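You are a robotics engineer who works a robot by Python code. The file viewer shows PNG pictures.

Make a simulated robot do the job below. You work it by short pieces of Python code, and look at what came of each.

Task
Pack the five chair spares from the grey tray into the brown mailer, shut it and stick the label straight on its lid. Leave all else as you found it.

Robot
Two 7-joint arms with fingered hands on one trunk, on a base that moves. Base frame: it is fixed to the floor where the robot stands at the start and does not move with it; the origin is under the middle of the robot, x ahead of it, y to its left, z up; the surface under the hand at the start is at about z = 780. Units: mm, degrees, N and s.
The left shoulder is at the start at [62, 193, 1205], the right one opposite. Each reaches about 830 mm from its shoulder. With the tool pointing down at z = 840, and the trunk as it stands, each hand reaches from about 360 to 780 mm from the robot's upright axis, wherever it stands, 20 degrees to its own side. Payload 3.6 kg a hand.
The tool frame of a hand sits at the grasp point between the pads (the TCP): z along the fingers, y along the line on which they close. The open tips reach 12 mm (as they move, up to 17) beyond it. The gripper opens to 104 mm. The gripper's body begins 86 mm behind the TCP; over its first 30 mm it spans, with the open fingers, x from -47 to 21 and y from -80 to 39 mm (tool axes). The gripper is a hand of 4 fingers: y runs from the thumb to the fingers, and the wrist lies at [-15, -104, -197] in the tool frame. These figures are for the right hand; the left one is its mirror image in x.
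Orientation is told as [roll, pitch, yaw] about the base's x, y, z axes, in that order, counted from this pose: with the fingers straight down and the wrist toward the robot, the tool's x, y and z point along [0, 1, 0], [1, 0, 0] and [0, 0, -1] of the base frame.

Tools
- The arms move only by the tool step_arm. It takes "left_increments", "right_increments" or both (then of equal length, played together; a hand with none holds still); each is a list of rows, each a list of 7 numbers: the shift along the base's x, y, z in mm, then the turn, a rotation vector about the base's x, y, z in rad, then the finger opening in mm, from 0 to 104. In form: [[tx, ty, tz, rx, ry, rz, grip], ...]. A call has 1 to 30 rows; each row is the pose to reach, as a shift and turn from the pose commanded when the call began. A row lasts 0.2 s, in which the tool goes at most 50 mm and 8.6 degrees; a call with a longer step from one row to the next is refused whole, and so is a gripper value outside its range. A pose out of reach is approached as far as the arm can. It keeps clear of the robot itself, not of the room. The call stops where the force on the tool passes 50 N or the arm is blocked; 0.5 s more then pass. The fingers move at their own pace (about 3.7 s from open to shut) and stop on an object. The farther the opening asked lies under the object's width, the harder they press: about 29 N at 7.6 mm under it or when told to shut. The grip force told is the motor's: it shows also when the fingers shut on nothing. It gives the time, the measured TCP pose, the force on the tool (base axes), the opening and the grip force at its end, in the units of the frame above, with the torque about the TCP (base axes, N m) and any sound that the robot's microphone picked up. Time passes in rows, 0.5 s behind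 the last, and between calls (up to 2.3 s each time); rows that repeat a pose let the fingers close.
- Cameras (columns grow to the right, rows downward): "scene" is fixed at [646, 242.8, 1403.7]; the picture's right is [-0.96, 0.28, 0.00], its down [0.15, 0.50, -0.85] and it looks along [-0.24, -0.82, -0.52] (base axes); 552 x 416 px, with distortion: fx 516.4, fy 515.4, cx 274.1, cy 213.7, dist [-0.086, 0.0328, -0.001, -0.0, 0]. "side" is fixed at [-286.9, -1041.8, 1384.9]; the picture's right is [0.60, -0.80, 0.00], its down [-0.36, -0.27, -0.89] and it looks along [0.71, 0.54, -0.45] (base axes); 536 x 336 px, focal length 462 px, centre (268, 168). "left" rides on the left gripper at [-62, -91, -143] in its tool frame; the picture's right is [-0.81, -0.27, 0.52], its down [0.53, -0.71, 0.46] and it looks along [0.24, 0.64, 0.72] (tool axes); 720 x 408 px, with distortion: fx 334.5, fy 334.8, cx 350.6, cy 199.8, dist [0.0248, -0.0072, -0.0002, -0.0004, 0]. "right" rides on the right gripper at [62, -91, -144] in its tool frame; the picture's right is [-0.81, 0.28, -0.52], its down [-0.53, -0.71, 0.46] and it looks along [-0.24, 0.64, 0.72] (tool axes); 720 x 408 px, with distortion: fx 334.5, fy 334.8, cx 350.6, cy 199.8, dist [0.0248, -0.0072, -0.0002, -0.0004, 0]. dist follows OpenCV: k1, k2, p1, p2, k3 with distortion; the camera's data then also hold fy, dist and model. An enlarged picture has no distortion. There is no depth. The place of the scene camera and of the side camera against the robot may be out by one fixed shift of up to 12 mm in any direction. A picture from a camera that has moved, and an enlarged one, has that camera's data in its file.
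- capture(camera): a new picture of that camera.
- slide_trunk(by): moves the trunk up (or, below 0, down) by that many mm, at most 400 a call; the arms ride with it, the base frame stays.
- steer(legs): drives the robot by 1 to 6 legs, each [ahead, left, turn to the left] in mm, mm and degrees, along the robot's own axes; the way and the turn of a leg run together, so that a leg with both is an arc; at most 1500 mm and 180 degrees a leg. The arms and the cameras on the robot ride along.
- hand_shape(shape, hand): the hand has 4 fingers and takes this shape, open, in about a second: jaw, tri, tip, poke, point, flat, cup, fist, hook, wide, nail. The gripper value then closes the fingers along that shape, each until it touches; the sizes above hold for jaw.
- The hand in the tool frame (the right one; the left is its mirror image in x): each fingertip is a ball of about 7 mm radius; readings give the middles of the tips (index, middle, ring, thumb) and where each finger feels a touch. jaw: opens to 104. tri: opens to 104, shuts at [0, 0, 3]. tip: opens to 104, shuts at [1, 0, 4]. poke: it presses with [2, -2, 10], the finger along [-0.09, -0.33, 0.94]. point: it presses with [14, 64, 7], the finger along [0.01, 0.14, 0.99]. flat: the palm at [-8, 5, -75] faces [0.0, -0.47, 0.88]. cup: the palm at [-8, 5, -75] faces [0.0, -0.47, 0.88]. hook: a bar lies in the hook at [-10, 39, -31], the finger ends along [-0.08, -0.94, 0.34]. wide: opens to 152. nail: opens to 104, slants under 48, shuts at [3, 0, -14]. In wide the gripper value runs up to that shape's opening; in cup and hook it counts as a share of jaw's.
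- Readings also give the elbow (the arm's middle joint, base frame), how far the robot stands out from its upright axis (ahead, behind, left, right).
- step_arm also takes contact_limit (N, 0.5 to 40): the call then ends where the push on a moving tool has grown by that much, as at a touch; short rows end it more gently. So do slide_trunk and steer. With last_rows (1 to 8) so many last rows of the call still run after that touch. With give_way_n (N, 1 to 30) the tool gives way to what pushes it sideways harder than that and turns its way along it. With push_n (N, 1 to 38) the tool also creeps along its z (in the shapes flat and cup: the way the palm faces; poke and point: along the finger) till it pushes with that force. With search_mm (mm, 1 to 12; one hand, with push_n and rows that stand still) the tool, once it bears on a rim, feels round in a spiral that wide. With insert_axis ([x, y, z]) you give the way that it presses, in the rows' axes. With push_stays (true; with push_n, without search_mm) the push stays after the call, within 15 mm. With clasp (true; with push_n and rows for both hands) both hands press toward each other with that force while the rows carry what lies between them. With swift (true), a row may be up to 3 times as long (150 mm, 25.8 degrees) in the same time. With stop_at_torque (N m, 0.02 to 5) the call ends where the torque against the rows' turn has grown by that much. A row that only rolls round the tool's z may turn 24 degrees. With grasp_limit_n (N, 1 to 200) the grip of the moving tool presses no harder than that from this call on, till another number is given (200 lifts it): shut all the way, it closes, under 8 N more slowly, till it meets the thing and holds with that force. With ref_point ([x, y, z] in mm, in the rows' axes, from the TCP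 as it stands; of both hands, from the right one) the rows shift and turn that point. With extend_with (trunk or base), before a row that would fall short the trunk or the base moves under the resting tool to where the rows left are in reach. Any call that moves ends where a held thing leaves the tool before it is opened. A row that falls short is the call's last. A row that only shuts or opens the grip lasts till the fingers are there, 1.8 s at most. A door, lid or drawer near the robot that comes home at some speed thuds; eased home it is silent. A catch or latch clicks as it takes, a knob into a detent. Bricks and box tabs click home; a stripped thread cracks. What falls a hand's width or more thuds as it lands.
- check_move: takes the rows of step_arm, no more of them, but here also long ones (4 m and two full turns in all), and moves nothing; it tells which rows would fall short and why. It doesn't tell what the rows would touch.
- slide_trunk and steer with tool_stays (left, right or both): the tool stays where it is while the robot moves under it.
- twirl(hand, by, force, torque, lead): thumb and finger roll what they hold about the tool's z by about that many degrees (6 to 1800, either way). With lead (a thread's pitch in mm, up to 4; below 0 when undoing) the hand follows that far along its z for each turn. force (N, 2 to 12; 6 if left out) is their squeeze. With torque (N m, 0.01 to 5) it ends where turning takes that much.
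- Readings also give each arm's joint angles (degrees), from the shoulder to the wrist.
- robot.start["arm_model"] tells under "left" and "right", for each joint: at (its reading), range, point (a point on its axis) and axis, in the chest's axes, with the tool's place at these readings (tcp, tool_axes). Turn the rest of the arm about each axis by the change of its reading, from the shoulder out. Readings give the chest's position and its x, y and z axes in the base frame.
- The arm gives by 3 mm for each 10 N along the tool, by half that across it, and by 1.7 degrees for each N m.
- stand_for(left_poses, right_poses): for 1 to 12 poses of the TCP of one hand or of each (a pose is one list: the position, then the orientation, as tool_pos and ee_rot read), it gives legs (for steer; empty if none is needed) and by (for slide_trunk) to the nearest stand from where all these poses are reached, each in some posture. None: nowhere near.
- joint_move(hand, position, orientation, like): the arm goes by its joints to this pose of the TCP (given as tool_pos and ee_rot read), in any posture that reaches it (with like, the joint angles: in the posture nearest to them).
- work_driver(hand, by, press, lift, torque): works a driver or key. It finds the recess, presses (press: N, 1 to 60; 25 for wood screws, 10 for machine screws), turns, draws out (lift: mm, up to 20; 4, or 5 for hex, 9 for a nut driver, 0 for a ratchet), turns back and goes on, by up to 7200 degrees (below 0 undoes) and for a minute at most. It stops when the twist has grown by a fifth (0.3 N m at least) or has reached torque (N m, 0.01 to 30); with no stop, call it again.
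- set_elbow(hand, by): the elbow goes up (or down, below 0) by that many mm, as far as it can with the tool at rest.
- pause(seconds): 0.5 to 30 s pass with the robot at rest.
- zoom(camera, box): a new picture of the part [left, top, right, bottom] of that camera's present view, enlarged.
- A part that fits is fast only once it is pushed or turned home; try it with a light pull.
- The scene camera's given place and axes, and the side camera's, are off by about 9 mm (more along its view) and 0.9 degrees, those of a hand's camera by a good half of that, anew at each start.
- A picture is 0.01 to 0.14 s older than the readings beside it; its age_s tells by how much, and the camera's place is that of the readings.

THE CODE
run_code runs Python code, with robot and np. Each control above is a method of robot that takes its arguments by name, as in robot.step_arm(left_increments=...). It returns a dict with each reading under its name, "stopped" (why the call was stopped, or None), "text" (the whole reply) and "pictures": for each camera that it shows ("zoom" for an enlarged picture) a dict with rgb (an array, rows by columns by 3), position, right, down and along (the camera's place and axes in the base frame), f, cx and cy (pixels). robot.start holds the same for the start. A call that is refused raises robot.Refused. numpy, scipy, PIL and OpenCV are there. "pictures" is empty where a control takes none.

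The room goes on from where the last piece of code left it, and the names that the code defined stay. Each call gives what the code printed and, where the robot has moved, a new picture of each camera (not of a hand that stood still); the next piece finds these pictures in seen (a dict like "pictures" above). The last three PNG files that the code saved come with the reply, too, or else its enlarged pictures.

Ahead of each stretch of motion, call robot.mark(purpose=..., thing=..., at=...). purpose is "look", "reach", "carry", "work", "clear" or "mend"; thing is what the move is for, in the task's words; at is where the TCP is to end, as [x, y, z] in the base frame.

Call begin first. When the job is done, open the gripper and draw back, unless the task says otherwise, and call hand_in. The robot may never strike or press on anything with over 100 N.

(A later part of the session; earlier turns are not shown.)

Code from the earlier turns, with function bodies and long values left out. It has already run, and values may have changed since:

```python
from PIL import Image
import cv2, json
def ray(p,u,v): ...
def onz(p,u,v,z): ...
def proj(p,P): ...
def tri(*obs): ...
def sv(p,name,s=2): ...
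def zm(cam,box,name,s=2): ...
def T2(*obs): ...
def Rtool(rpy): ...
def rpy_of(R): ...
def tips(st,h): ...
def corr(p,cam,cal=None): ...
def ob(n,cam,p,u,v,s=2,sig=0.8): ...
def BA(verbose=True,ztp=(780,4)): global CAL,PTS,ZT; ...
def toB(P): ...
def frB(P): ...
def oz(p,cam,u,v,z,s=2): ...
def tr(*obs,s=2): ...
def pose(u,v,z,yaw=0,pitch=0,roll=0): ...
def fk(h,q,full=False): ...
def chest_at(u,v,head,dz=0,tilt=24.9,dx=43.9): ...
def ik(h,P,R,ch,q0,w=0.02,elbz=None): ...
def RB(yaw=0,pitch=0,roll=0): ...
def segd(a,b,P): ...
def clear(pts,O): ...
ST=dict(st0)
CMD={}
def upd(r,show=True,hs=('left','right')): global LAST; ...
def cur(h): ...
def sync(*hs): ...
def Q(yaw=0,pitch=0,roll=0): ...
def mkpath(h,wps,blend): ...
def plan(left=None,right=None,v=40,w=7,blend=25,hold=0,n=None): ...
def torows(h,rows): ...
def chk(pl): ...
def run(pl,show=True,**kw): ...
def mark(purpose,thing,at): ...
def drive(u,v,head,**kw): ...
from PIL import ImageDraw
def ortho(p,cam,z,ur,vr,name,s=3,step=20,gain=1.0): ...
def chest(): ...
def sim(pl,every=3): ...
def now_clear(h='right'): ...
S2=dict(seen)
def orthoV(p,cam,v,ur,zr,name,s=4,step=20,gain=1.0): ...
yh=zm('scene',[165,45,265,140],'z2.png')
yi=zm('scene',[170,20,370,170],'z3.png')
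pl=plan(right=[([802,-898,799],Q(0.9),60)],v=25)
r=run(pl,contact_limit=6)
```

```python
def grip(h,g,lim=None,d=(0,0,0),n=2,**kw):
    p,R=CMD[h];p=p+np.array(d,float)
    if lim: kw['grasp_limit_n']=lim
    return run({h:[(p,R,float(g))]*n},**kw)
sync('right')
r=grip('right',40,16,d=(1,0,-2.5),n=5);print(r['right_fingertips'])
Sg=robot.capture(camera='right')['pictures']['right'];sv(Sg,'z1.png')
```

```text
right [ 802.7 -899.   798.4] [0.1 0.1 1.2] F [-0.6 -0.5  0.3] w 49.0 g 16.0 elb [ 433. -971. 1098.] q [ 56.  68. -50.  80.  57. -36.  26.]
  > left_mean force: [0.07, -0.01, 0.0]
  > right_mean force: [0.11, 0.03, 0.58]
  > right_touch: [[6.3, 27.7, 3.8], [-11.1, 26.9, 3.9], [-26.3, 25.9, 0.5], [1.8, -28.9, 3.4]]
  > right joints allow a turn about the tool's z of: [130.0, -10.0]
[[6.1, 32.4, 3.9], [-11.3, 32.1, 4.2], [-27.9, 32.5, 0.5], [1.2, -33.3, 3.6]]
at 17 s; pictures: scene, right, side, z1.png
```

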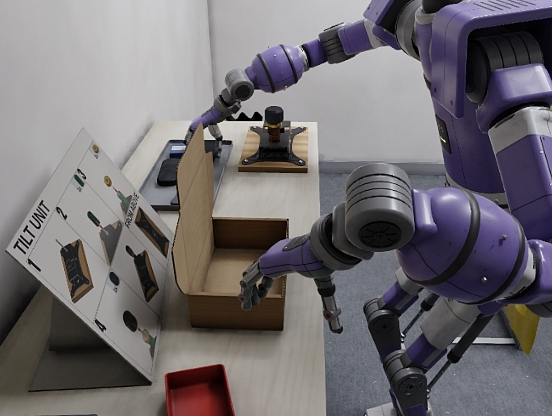

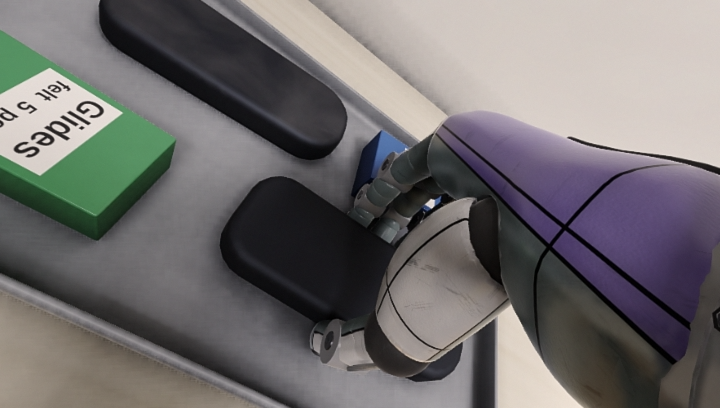

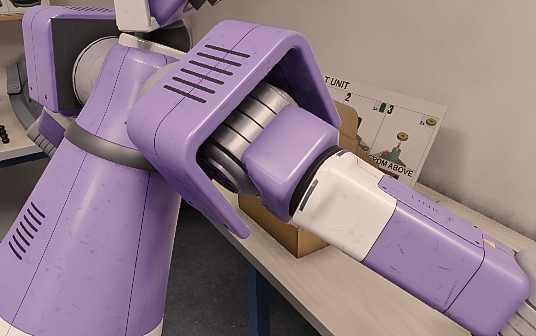

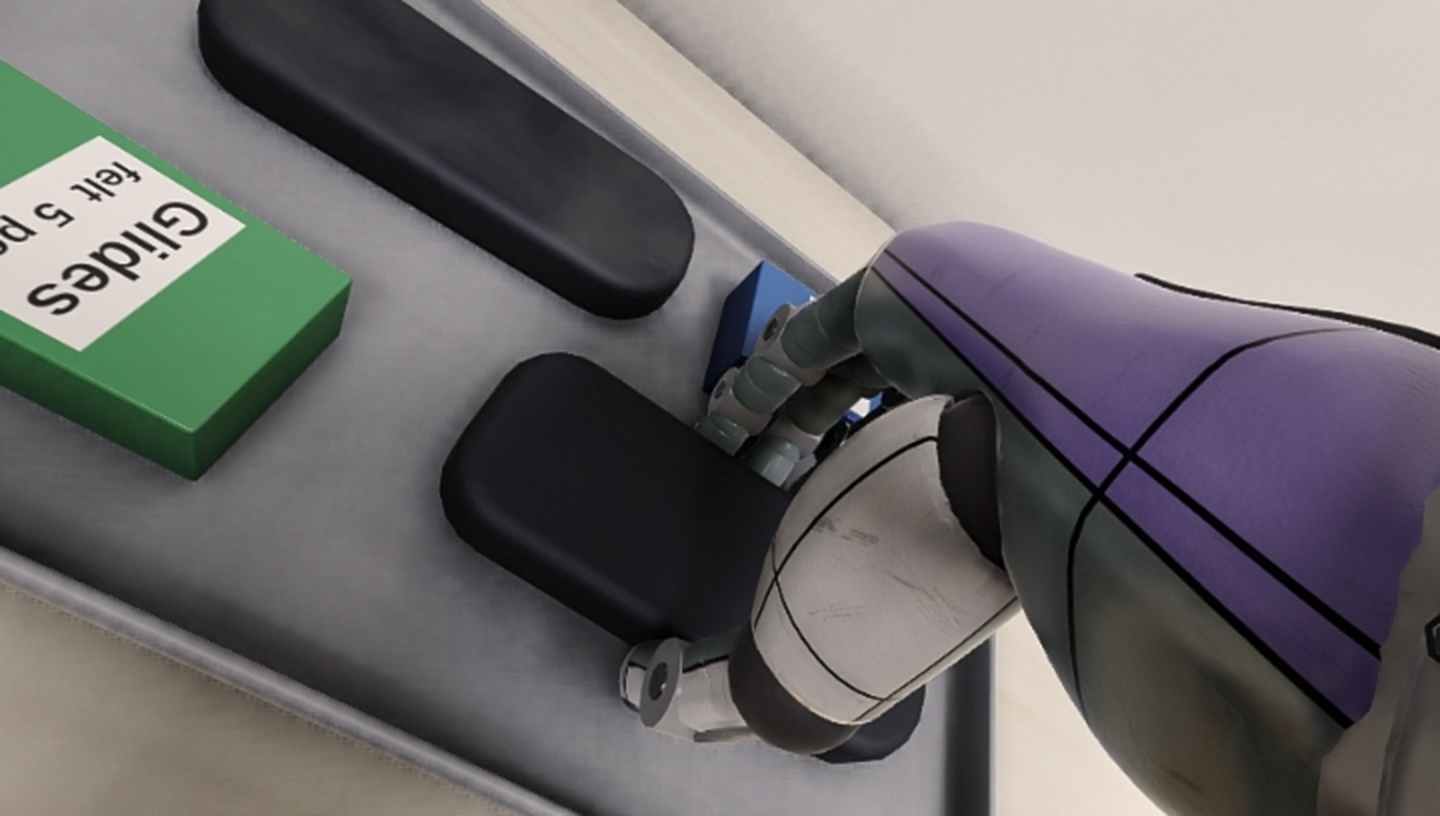

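```python
sync('right')
pl=plan(right=[([803,-897,865],),([770,-800,895],),([628,-630,895],Q(0,-2)),([626,-338,893],Q(0,-4)),([640,-338,822],Q(0,-6))],blend=22)
sim(pl,2);chk(pl)
```

```text
right 0 [ 803. -898.  820.] [ 57.  70. -49.  83.  58. -39.  26.] 0.0 elb [ 430. -975. 1107.] knob 37 lid 352
right 2 [ 792. -865.  875.] [ 59.  74. -47.  96.  55. -48.  35.] 0.0 elb [ 423. -985. 1129.] knob 80 lid 328
right 4 [ 764. -794.  894.] [ 60.  73. -47. 110.  46. -59.  49.] 0.0 elb [ 428. -981. 1124.] knob 93 lid 269
right 6 [ 713. -732.  895.] [ 57.  70. -48. 125.  35. -69.  63.] 0.0 elb [ 429. -976. 1110.] knob 98 lid 227
right 8 [ 662. -671.  895.] [ 56.  63. -51. 136.  26. -84.  73.] 0.0 elb [ 442. -954. 1075.] knob 86 lid 206
right 10 [ 628. -603.  895.] [  58.   48.  -58.  140.   16. -100.   76.] 0.0 elb [ 471. -897. 1024.] knob 64 lid 194
right 12 [ 627. -523.  894.] [  63.   31.  -64.  132.   10. -109.   77.] 0.0 elb [ 505. -812.  992.] knob 48 lid 163
right 14 [ 627. -443.  894.] [  67.   16.  -69.  121.    6. -112.   79.] 0.0 elb [ 521. -730.  984.] knob 97 lid 137
right 16 [ 626. -364.  893.] [  70.    2.  -72.  106.    4. -111.   80.] 0.0 elb [ 522. -653.  991.] knob 168 lid 115
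right 18 [ 637. -338.  840.] [  68.   -1.  -77.   94.   -1. -102.   83.] 0.0 elb [ 509. -639.  982.] knob 183 lid 118
right 19 [ 640. -338.  822.] [ 67.  -1. -78.  92.  -2. -99.  84.] 0.0 elb [ 506. -641.  978.] knob 182 lid 121
20 rows: every row is in reach
right fingertips at the last pose, as now bent (base frame): [[524.0, -537.0, 821.0], [519.0, -553.0, 821.0], [513.0, -569.0, 825.0], [462.0, -520.0, 815.0]]
at 17 s; pictures: scene, side
```

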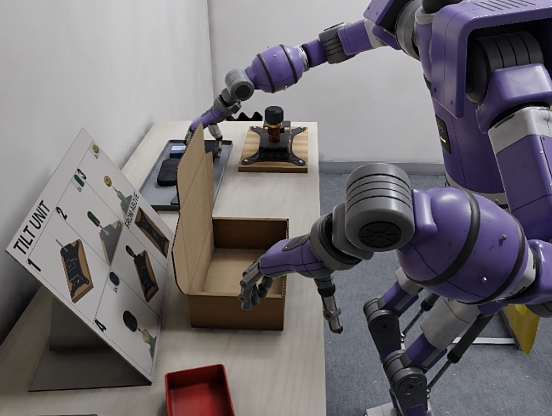

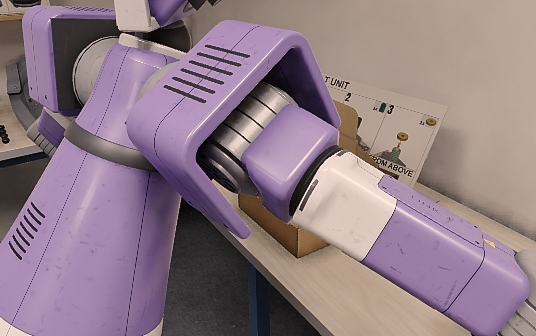

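```python
mark('carry','arm pad (chair spare)',[647,-338,802])
r=run(pl);now_clear();print(r['right_fingertips'],r['chest position'])
y1=zm('left',[340,0,680,200],'z1.png',1.5)
y2=zm('scene',[170,150,330,310],'z2.png');orthoV(y2,'scene',-345,(500,760),(770,1000),'z2.png',gain=1.3)
```

```text
right [ 641.  -338.4  819.9] [ 0.1 -6.  -0.4] F [-0.3 -0.  -1.3] w 49.0 g 15.7 elb [ 508. -637.  976.] q [ 67.  -1. -78.  92.  -2. -98.  85.]
  > right_touch: [[6.3, 27.0, 4.6], [-11.4, 27.2, 4.5], [-28.0, 27.0, -0.2], [0.5, -28.9, 3.2]]
  > right joints allow a turn about the tool's z of: [40.0, -180.0]
knob 182 lid 120
[[6.1, 32.4, 3.9], [-11.3, 32.1, 4.2], [-27.9, 32.5, 0.5], [0.0, -34.2, 3.3]] [62.8, -573.7, 1213.0]
at 21 s; pictures: scene, right, side, z1.png, z2.png
```

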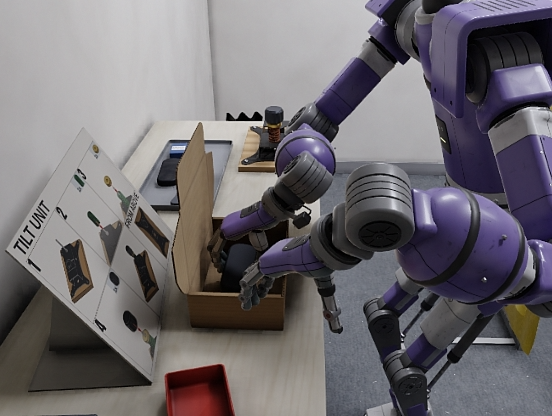

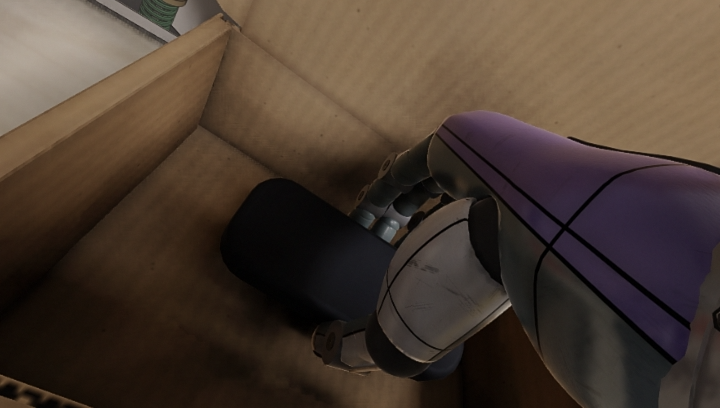

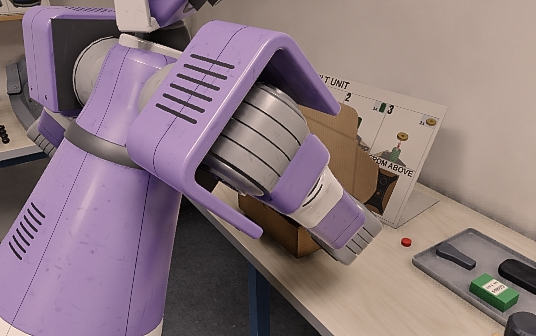

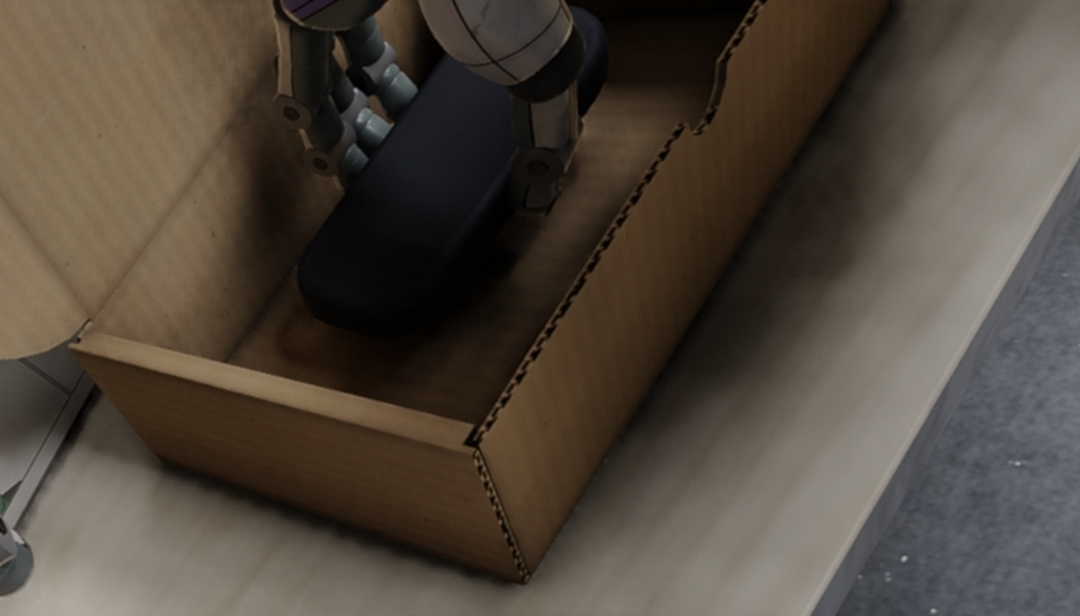

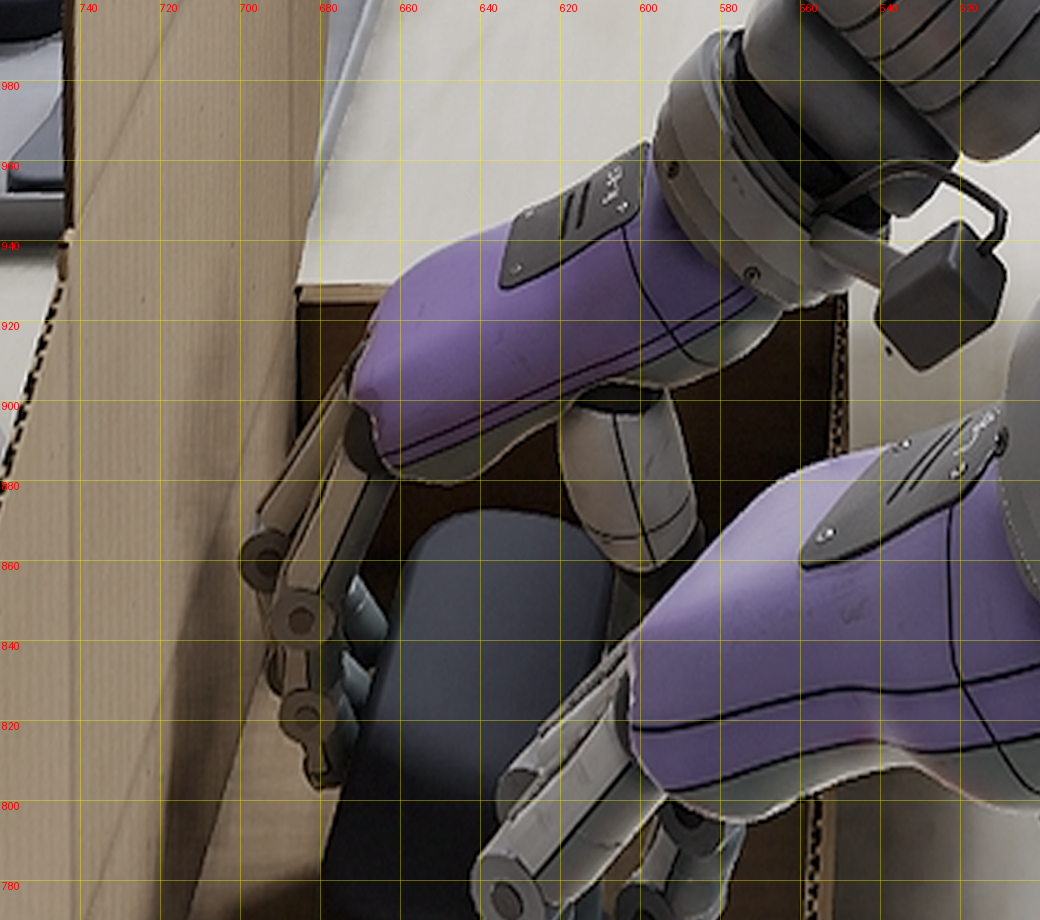

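```python
pl=plan(right=[([643.5,-338,797],Q(0,-6))],v=4)
r=run(pl,contact_limit=3);print(r['right_fingertips'])
```

```text
right [ 643.7 -336.7  800.9] [ 0.  -5.8 -0.3] F [-1.1 -0.2  0. ] w 49.0 g 16.2 elb [ 501. -640.  976.] q [ 66.  -1. -78.  88.  -3. -95.  86.]
  > right_touch: [[6.5, 27.1, 3.2], [-11.2, 27.1, 3.7], [-29.1, 27.2, -0.1], [-0.4, -28.6, 2.9]]
  > right joints allow a turn about the tool's z of: [60.0, -170.0]
  > stopped in row 8 (right hand): the force on the tool changed by as much as was asked; the commanded pose now lies on the row's line, as far along as the tool got
STOPPED stopped in row 8 (right hand): the force on the tool changed by as much as was asked; the commanded pose now lies on the row's line, as far along as the tool got
[[6.1, 32.4, 3.9], [-11.3, 32.1, 4.2], [-27.9, 32.5, 0.5], [0.0, -34.2, 3.3]]
at 24 s; pictures: scene, right, side
```

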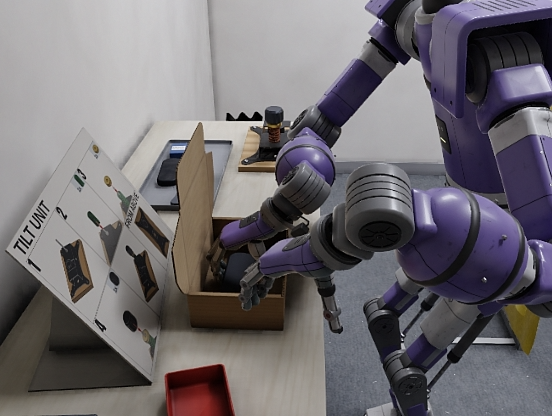

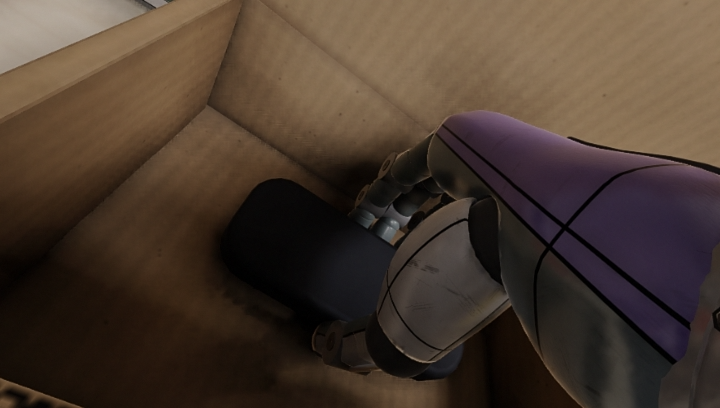

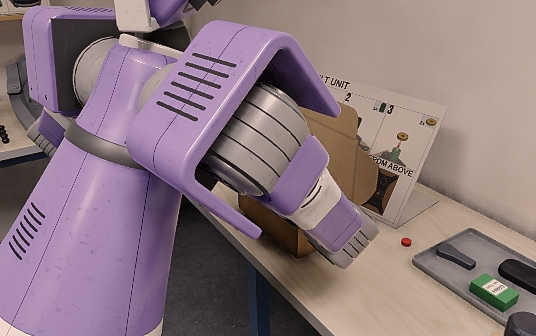

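```python
mark('clear','arm pad (chair spare)',[637,-338,880])
r=grip('right',58,n=1)
pl=plan(right=[([637,-338,884],Q(0,-4),58),([628,-565,886],Q(0,-2),50),([680,-645,882],Q(2),40),([820,-663,848],Q(3.5),40)],blend=20)
mark('reach','lever handle (chair spare)',[820,-663,798])
r=run(pl);now_clear()
p=robot.capture(camera='right')['pictures']['right'];S3=p
ortho(p,'right',800,(740,900),(-740,-580),'z1.png',s=5,step=10,gain=1.6)
y1=zm('left',[340,0,680,200],'z2.png',1.5);ortho(y1,'left',804,(540,720),(-470,-210),'z3.png',s=4,step=10,gain=1.6)
```

```text
right [ 643.8 -336.5  800.8] [ 0.1 -6.  -0.3] F [ 0.1 -0.7  0. ] w 58.3 g 0.1 elb [ 501. -640.  976.] q [ 66.  -1. -78.  88.  -3. -95.  86.]
  > left_mean force: [-0.03, -0.06, 0.05]
  > right_mean force: [0.07, -0.18, 0.01]
  > right joints allow a turn about the tool's z of: [60.0, -170.0]
right [ 821.3 -663.3  847.4] [ 0.2 -0.3  3.4] F [-0.5 -0.8  0.3] w 38.4 g 0.0 elb [ 504. -881. 1049.] q [ 69.  46. -54.  95.  32. -66.  50.]
  > right joints allow a turn about the tool's z of: [120.0, -110.0]
knob 34 lid 130
at 28 s; pictures: scene, right, side, z1.png, z2.png, z3.png
```

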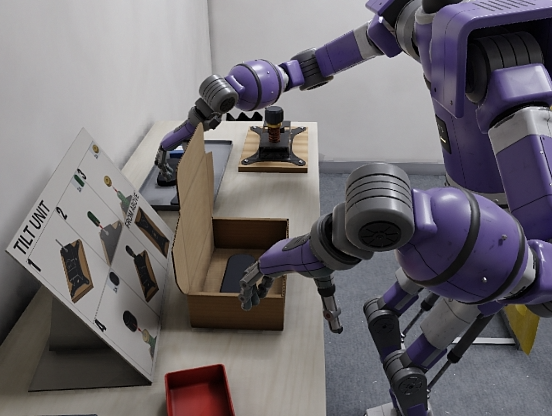

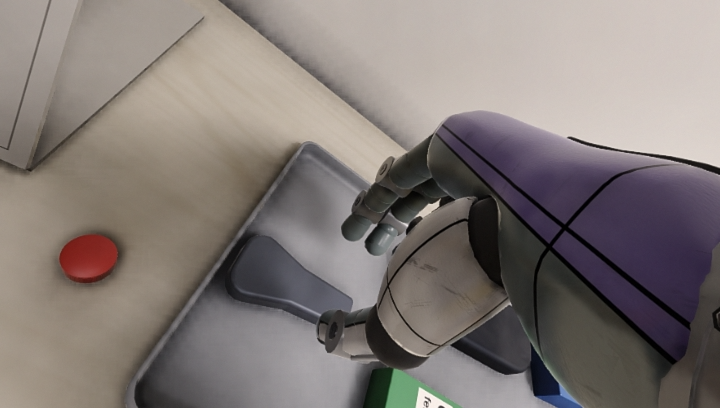

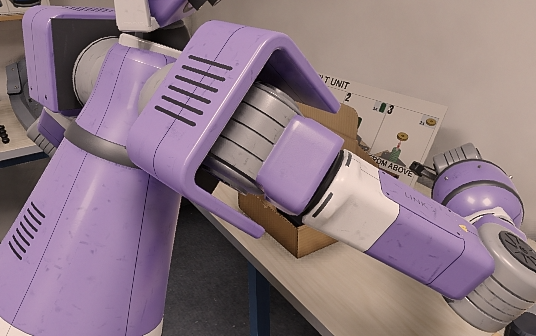

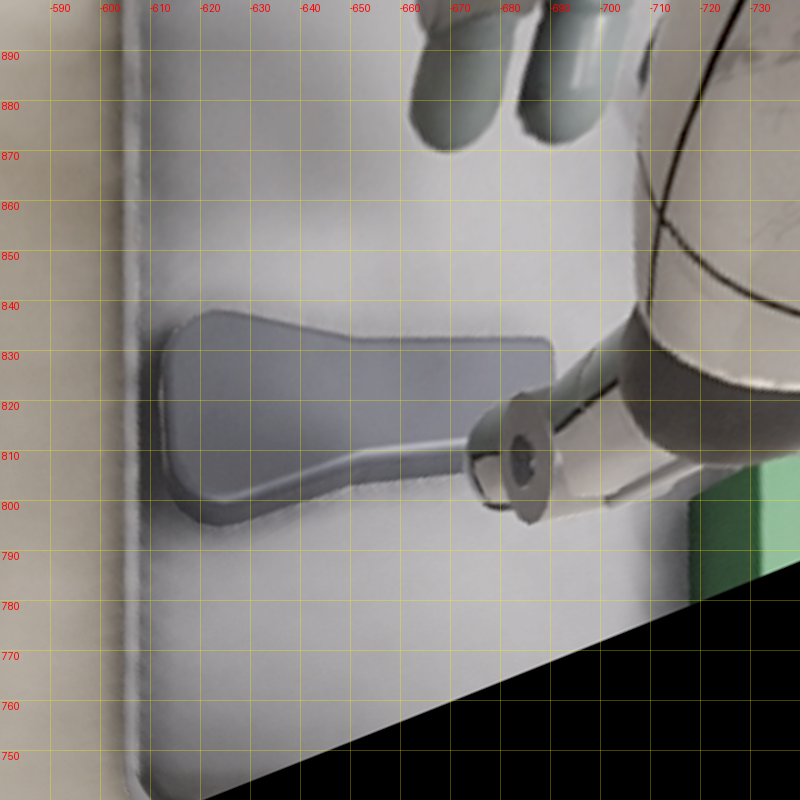

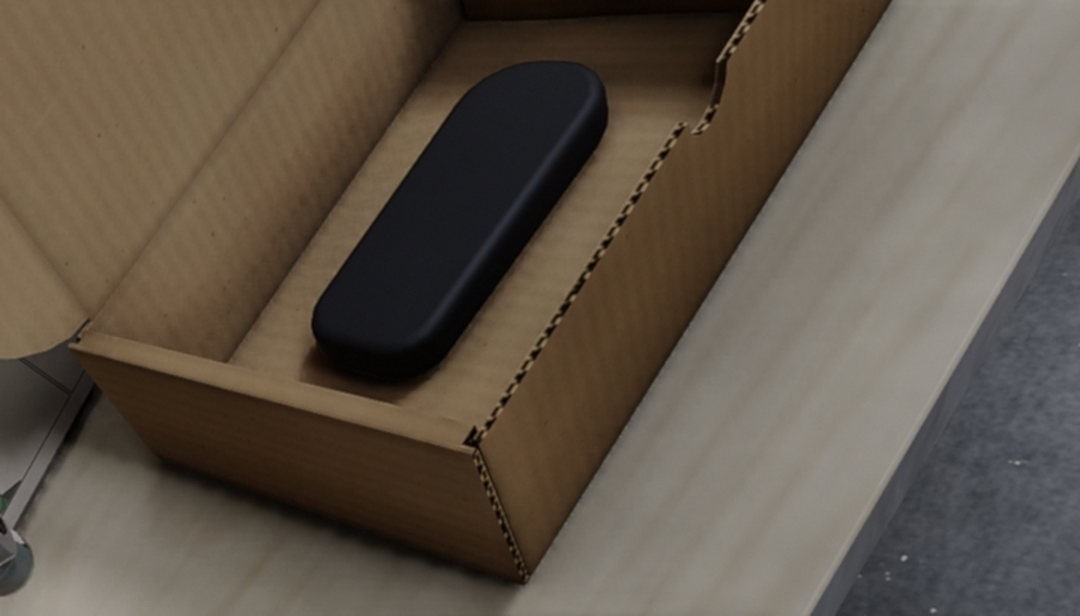

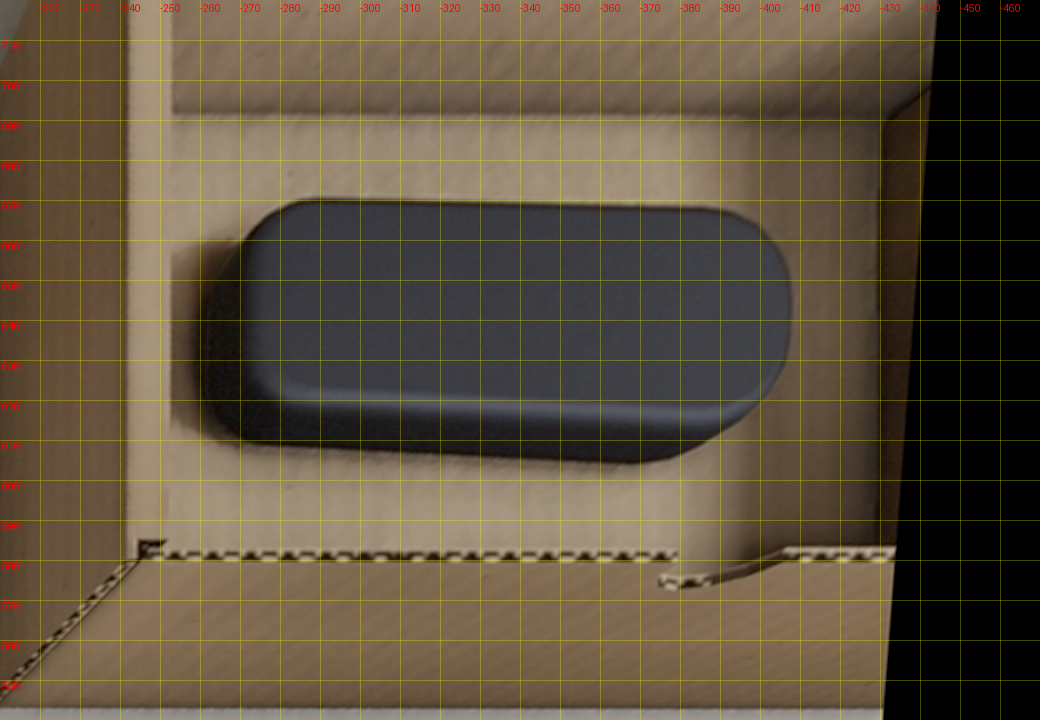

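```python
pl=plan(right=[([821,-660.5,798.5],Q(3.3),34)],v=22)
sim(pl,1)
sim(plan(right=[([821,-660.5,798.5],Q(3.3),34),([820,-660,870],),([690,-640,890],),([640,-570,890],Q(0,2)),([603,-345,888],Q(-3,6)),([595,-335,825],Q(-4,8))],blend=20),2)
y2=zm('scene',[140,30,360,190],'z2.png');orthoV(y2,'scene',-885,(350,900),(780,1160),'z2.png',s=2)
y3=zm('side',[420,230,536,336],'z1.png')
```

```text
right 0 [ 820. -663.  839.] [ 68.  45. -54.  94.  32. -66.  50.] 0.0 elb [ 505. -881. 1045.] knob 31 lid 126
right 1 [ 821. -662.  822.] [ 67.  44. -55.  92.  30. -64.  51.] 0.0 elb [ 504. -877. 1039.] knob 24 lid 121
right 2 [ 821. -661.  806.] [ 66.  43. -55.  90.  29. -62.  51.] 0.0 elb [ 502. -873. 1033.] knob 17 lid 117
right 3 [ 821. -660.  798.] [ 66.  43. -56.  89.  28. -61.  51.] 0.0 elb [ 502. -871. 1030.] knob 15 lid 116
right 0 [ 820. -662.  826.] [ 67.  45. -55.  93.  31. -64.  51.] 0.0 elb [ 504. -878. 1040.] knob 25 lid 122
right 2 [ 820. -660.  850.] [ 69.  45. -54.  95.  32. -67.  50.] 0.0 elb [ 508. -881. 1048.] knob 36 lid 128
right 4 [ 763. -651.  879.] [ 66.  51. -53. 112.  31. -76.  58.] 0.0 elb [ 490. -906. 1056.] knob 51 lid 139
right 6 [ 689. -634.  889.] [ 62.  54. -54. 129.  27. -85.  67.] 0.0 elb [ 473. -919. 1053.] knob 64 lid 164
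right 8 [ 643. -571.  890.] [  63.   41.  -59.  132.   21. -102.   75.] 0.0 elb [ 497. -862. 1017.] knob 46 lid 159
right 10 [ 628. -494.  889.] [  67.   25.  -64.  125.   17. -111.   79.] 0.0 elb [ 521. -780.  995.] knob 60 lid 135
right 12 [ 615. -416.  889.] [  70.   10.  -68.  114.   15. -114.   82.] 0.0 elb [ 528. -699.  991.] knob 123 lid 120
right 14 [ 602. -346.  879.] [  71.   -2.  -71.  100.   13. -113.   85.] 0.0 elb [ 520. -632.  995.] knob 189 lid 110
right 16 [ 595. -335.  825.] [  67.   -3.  -74.   93.   11. -106.   87.] 0.0 elb [ 503. -629.  980.] knob 194 lid 120
at 28 s; pictures: z2.png, z1.png
```

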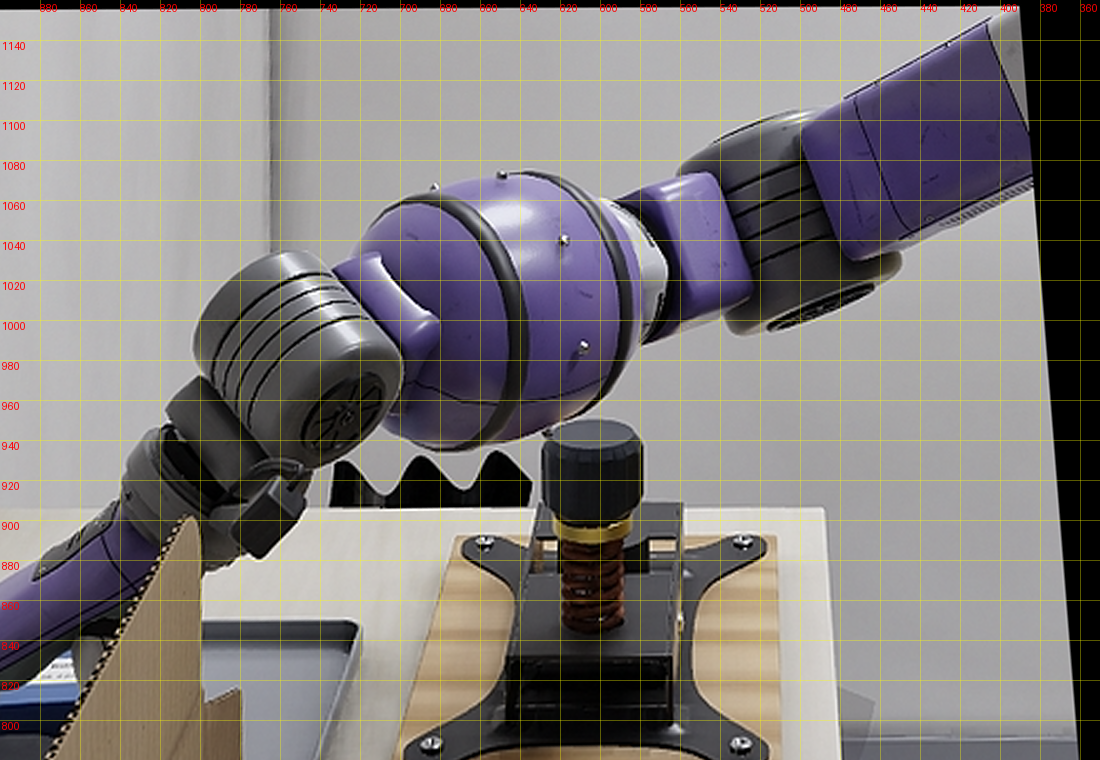

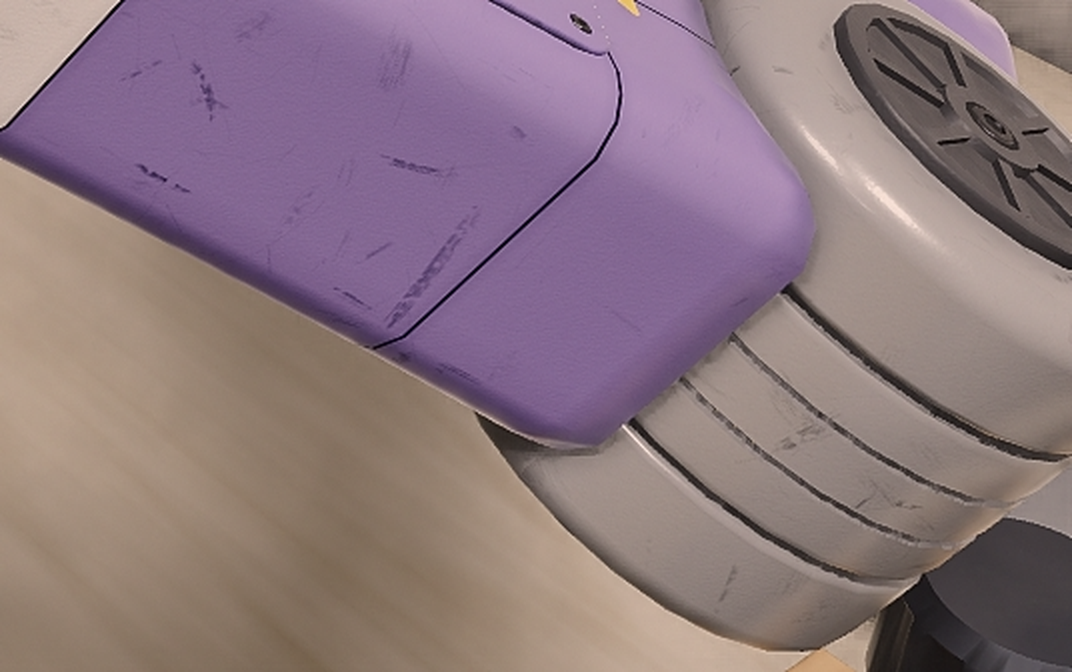

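```python
def clear(pts,O):
    d=pts[4]-pts[5];d/=np.linalg.norm(d)
    return round(min(segd(pts[1],pts[3],O)-67,segd(pts[3],pts[4],O)-48,segd(pts[4],pts[5],O)-48,segd(pts[5]+85*d,pts[5]+130*d,O)-61))
pl=plan(right=[([821,-659,798.5],Q(3.3),34)],v=22)
r=run(pl)
if not r['stopped']:
    r=grip('right',12,14,n=5);print(r['right_fingertips'])
```

```text
right [ 820.7 -660.4  796.6] [ 0.1 -0.3  3.4] F [ 0.9  0.3 -0.1] w 34.5 g 0.2 elb [ 500. -870. 1026.] q [ 65.  43. -55.  89.  28. -60.  51.]
  > right joints allow a turn about the tool's z of: [110.0, -100.0]
right [ 820.9 -661.2  796.4] [ 0.1 -0.4  3.4] F [ 0.4 -0.3 -0.1] w 24.7 g 13.5 elb [ 498. -872. 1027.] q [ 65.  43. -55.  89.  27. -60.  51.]
  > left_mean force: [0.03, -0.23, -0.01]
  > right_mean force: [-0.19, 0.01, 0.48]
  > right_touch: [[7.5, 17.6, 3.7], [-10.4, 14.4, 3.0], [-26.3, 11.0, 1.1], [0.9, -15.2, 3.6]]
  > right joints allow a turn about the tool's z of: [110.0, -100.0]
[[5.4, 20.8, 3.4], [-11.3, 18.5, 3.1], [-26.7, 16.8, -0.2], [-0.1, -20.2, 3.0]]
at 31 s; pictures: scene, right, side
```

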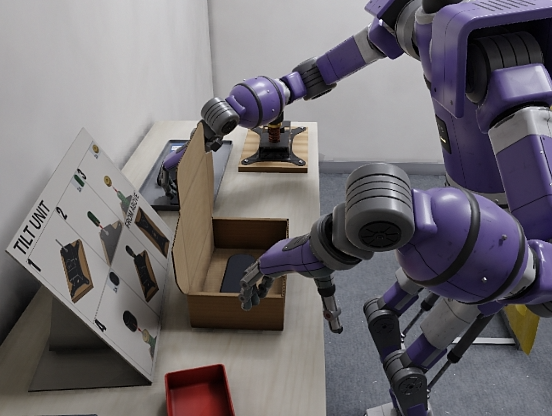

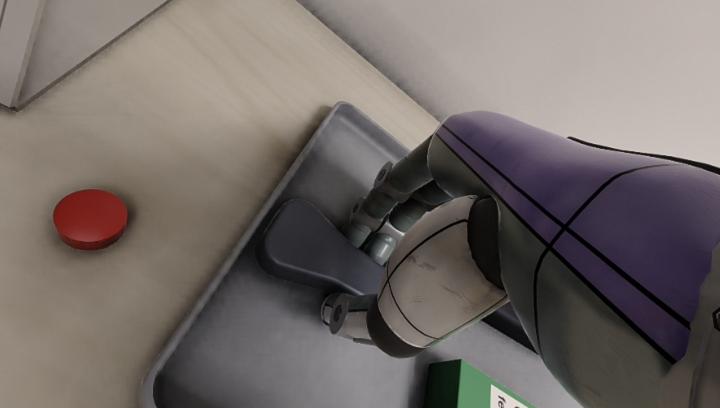

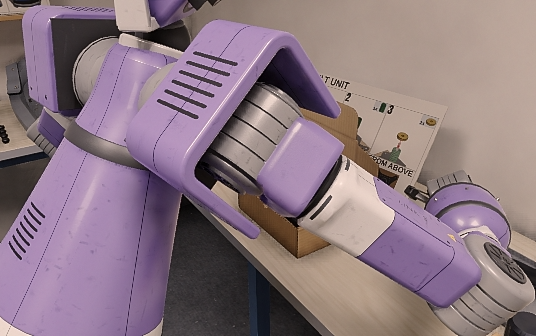

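```python
sync('right')
pl=plan(right=[([818,-660,868],),([690,-640,888],Q(2,0,-3)),([636,-570,892],Q(0,1,-8)),([606,-362,892],Q(-3,4,-24)),([596,-358,832],Q(-4,5,-25))],blend=20)
sim(pl,3);c=chk(pl)
if 'every row' in c['text']:
    mark('carry','lever handle (chair spare)',[594,-358,816])
    r=run(pl);print(r['right_fingertips'])
    y1=zm('left',[340,0,680,200],'z1.png',1.5)
    y2=zm('right',[150,130,550,408],'z2.png',1.5)
```

```text
right 0 [ 820. -661.  817.] [ 66.  44. -54.  92.  29. -63.  51.] 0.0 elb [ 502. -876. 1037.] knob 43 lid 122
right 3 [ 758. -651.  877.] [ 65.  50. -53. 113.  29. -78.  59.] 0.0 elb [ 490. -904. 1054.] knob 73 lid 137
right 6 [ 664. -606.  890.] [  64.   45.  -59.  131.   21. -100.   70.] 0.0 elb [ 493. -880. 1030.] knob 58 lid 155
right 9 [ 626. -504.  892.] [  87.   23.  -86.  121.   31. -115.   91.] 0.0 elb [ 577. -757. 1069.] knob 106 lid 128
right 12 [ 610. -393.  892.] [  98.   -3.  -96.   94.   46. -115.   98.] 0.0 elb [ 584. -611. 1114.] knob 245 lid 88
right 15 [ 596. -358.  832.] [  92.  -14. -101.   76.   44. -110.   96.] 0.0 elb [ 552. -563. 1087.] knob 275 lid 105
16 rows: every row is in reach
right fingertips at the last pose, as now bent (base frame): [[464.0, -540.0, 825.0], [457.0, -553.0, 833.0], [449.0, -564.0, 843.0], [425.0, -528.0, 832.0]]
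right [ 597.1 -355.1  834.9] [-25.2   4.9  -4. ] F [ 0.3 -0.3 -0.3] w 25.9 g 13.7 elb [ 549. -561. 1078.] q [  90.  -14.  -99.   76.   40. -111.   93.]
  > right_touch: [[7.1, 15.4, 5.0], [-9.5, 14.7, 3.0], [-26.3, 12.1, 0.3], [-0.2, -15.6, 2.5]]
  > right joints allow a turn about the tool's z of: [20.0, -150.0]
[[5.4, 20.8, 3.4], [-11.3, 18.5, 3.1], [-28.2, 16.7, -0.3], [-0.1, -20.2, 3.0]]
at 35 s; pictures: scene, right, side, z1.png, z2.png
```

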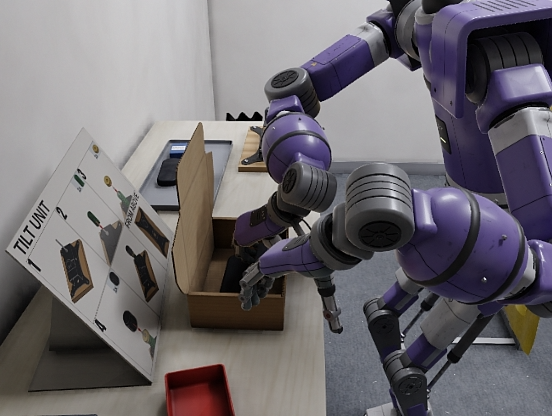

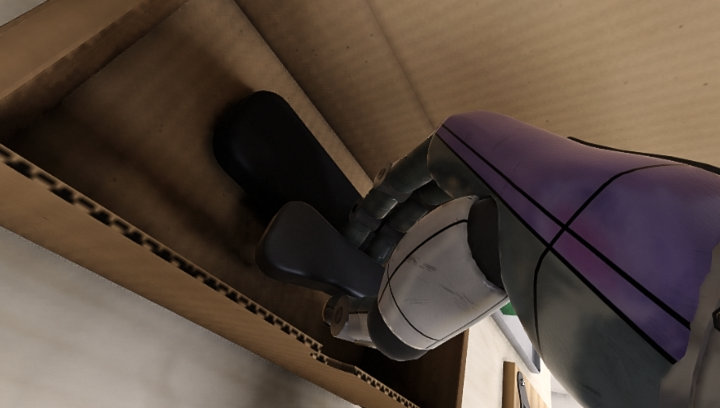

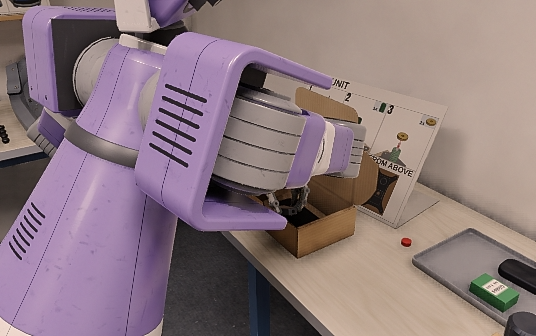

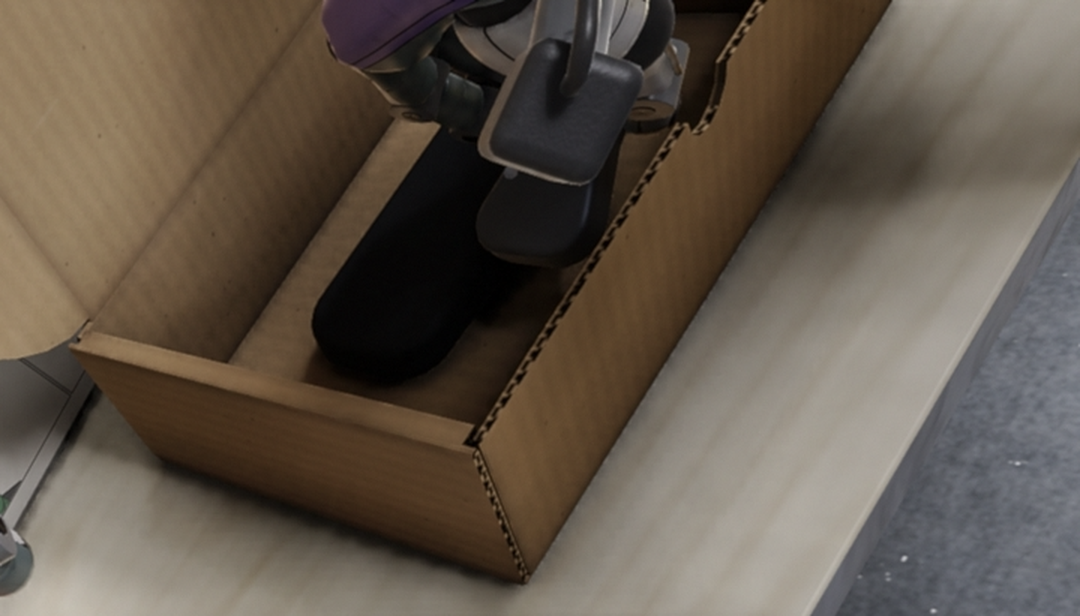

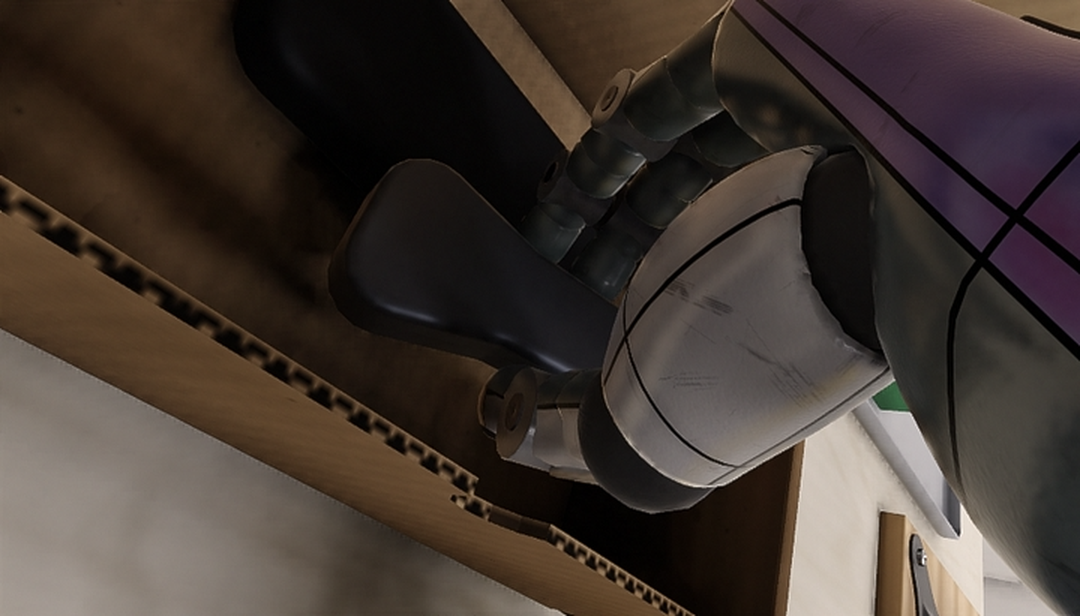

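```python
sync('right')
pl=plan(right=[([594,-356,824],),([593.5,-356,811],)],v=4,blend=2)
r=run(pl,contact_limit=2.5);print(r['right_fingertips'])
y1=zm('left',[340,0,680,200],'z1.png',1.5)
```

```text
right [ 593.3 -356.1  818.3] [-24.9   4.8  -4.1] F [-0.1 -0.3 -0.2] w 26.6 g 13.9 elb [ 540. -567. 1061.] q [  86.  -14.  -97.   74.   35. -111.   92.]
  > right_touch: [[6.5, 15.9, 2.6], [-10.8, 12.9, 2.7], [-27.6, 11.2, -0.5], [0.4, -16.2, 3.1]]
  > right joints allow a turn about the tool's z of: [20.0, -150.0]
  > stopped in row 7 (right hand): the force on the tool changed by as much as was asked; the commanded pose now lies on the row's line, as far along as the tool got
STOPPED stopped in row 7 (right hand): the force on the tool changed by as much as was asked; the commanded pose now lies on the row's line, as far along as the tool got
[[6.4, 20.0, 2.6], [-11.3, 18.5, 3.1], [-27.0, 16.9, 0.1], [-0.6, -20.0, 2.4]]
at 37 s; pictures: scene, right, side, z1.png
```

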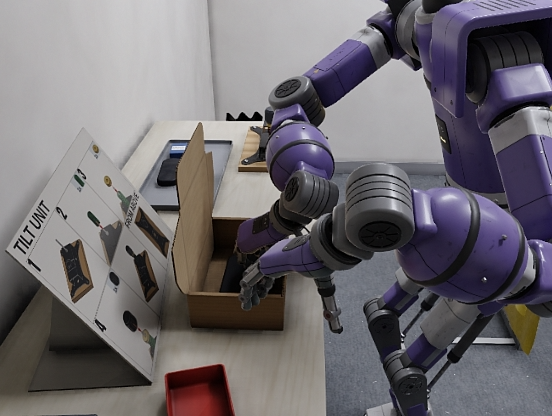

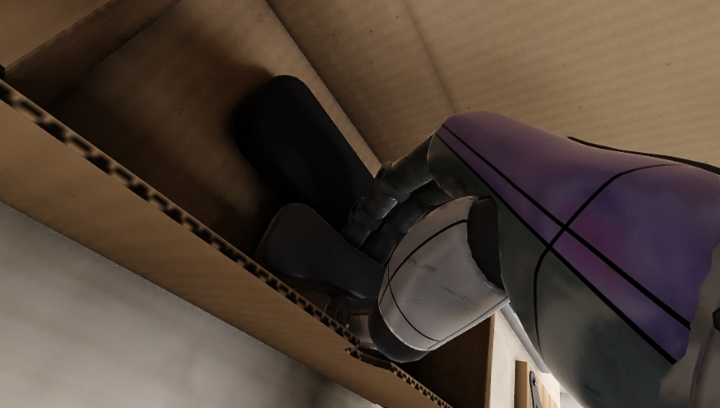

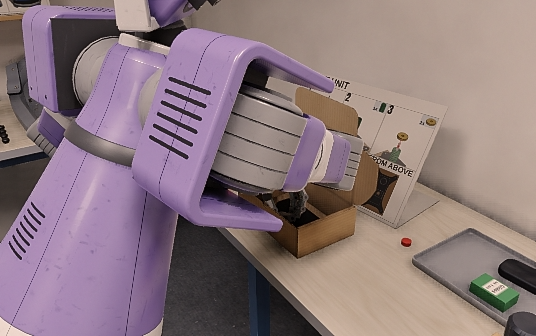

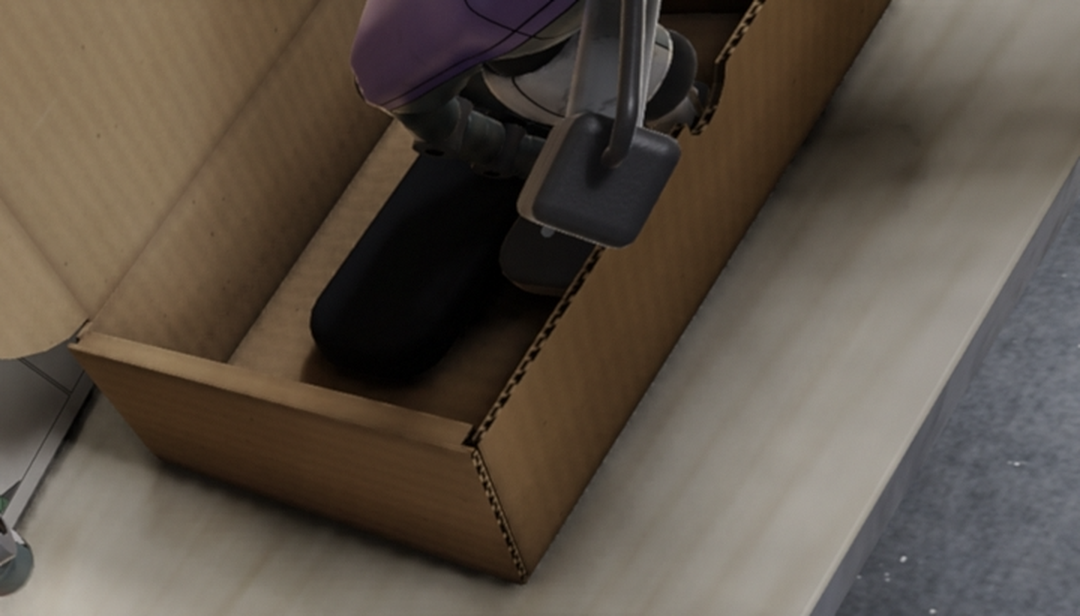

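```python
mark('clear','lever handle (chair spare)',[606,-358,880])
r=grip('right',33,n=1)
wp=[([606,-358,886],Q(-3,3,-18),36),([630,-570,888],Q(0,0,-4),60),([730,-690,888],Q(3),60),([878,-788,845],Q(5.2),60)]
pl=plan(right=wp,blend=20)
sim(plan(right=wp+[([878,-788,798],)],blend=20),2)
```

```text
right [ 593.9 -356.1  818.3] [-24.9   4.9  -4.1] F [ 0.8 -1.  -0.4] w 34.4 g 0.1 elb [ 540. -567. 1061.] q [  86.  -14.  -97.   74.   35. -111.   92.]
  > left_mean force: [0.03, 0.01, 0.06]
  > right_mean force: [-0.08, -0.05, 0.13]
  > right_touch: [[10.0, 26.2, 8.8], -, -, [0.1, -42.6, -25.0]]
  > right joints allow a turn about the tool's z of: [20.0, -150.0]
right 0 [ 597. -357.  840.] [  88.  -12.  -95.   79.   36. -113.   93.] 0.0 elb [ 548. -574. 1068.] knob 260 lid 110
right 2 [ 610. -389.  886.] [  93.   -1.  -92.   98.   38. -115.   98.] 0.0 elb [ 580. -628. 1089.] knob 218 lid 94
right 4 [ 618. -467.  887.] [  93.   17.  -92.  117.   35. -112.  100.] 0.0 elb [ 590. -724. 1088.] knob 141 lid 116
right 6 [ 627. -545.  888.] [  92.   36.  -93.  131.   31. -103.   99.] 0.0 elb [ 570. -826. 1100.] knob 100 lid 158
right 8 [ 664. -611.  888.] [ 93.  53. -92. 132.  30. -87.  91.] 0.0 elb [ 531. -904. 1126.] knob 124 lid 161
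right 10 [ 715. -672.  888.] [ 95.  64. -91. 124.  35. -69.  79.] 0.0 elb [ 494. -947. 1148.] knob 120 lid 177
right 12 [ 774. -719.  875.] [ 95.  66. -91. 109.  41. -55.  67.] 0.0 elb [ 490. -952. 1153.] knob 103 lid 198
right 14 [ 838. -762.  857.] [ 96.  61. -92.  90.  51. -44.  51.] 0.0 elb [ 507. -936. 1148.] knob 91 lid 232
right 16 [ 878. -788.  816.] [ 93.  54. -92.  71.  61. -34.  38.] 0.0 elb [ 528. -908. 1128.] knob 69 lid 257
right 17 [ 878. -788.  798.] [ 91.  53. -93.  68.  60. -32.  38.] 0.0 elb [ 530. -902. 1120.] knob 57 lid 256
at 38 s; pictures: scene, right, side
```

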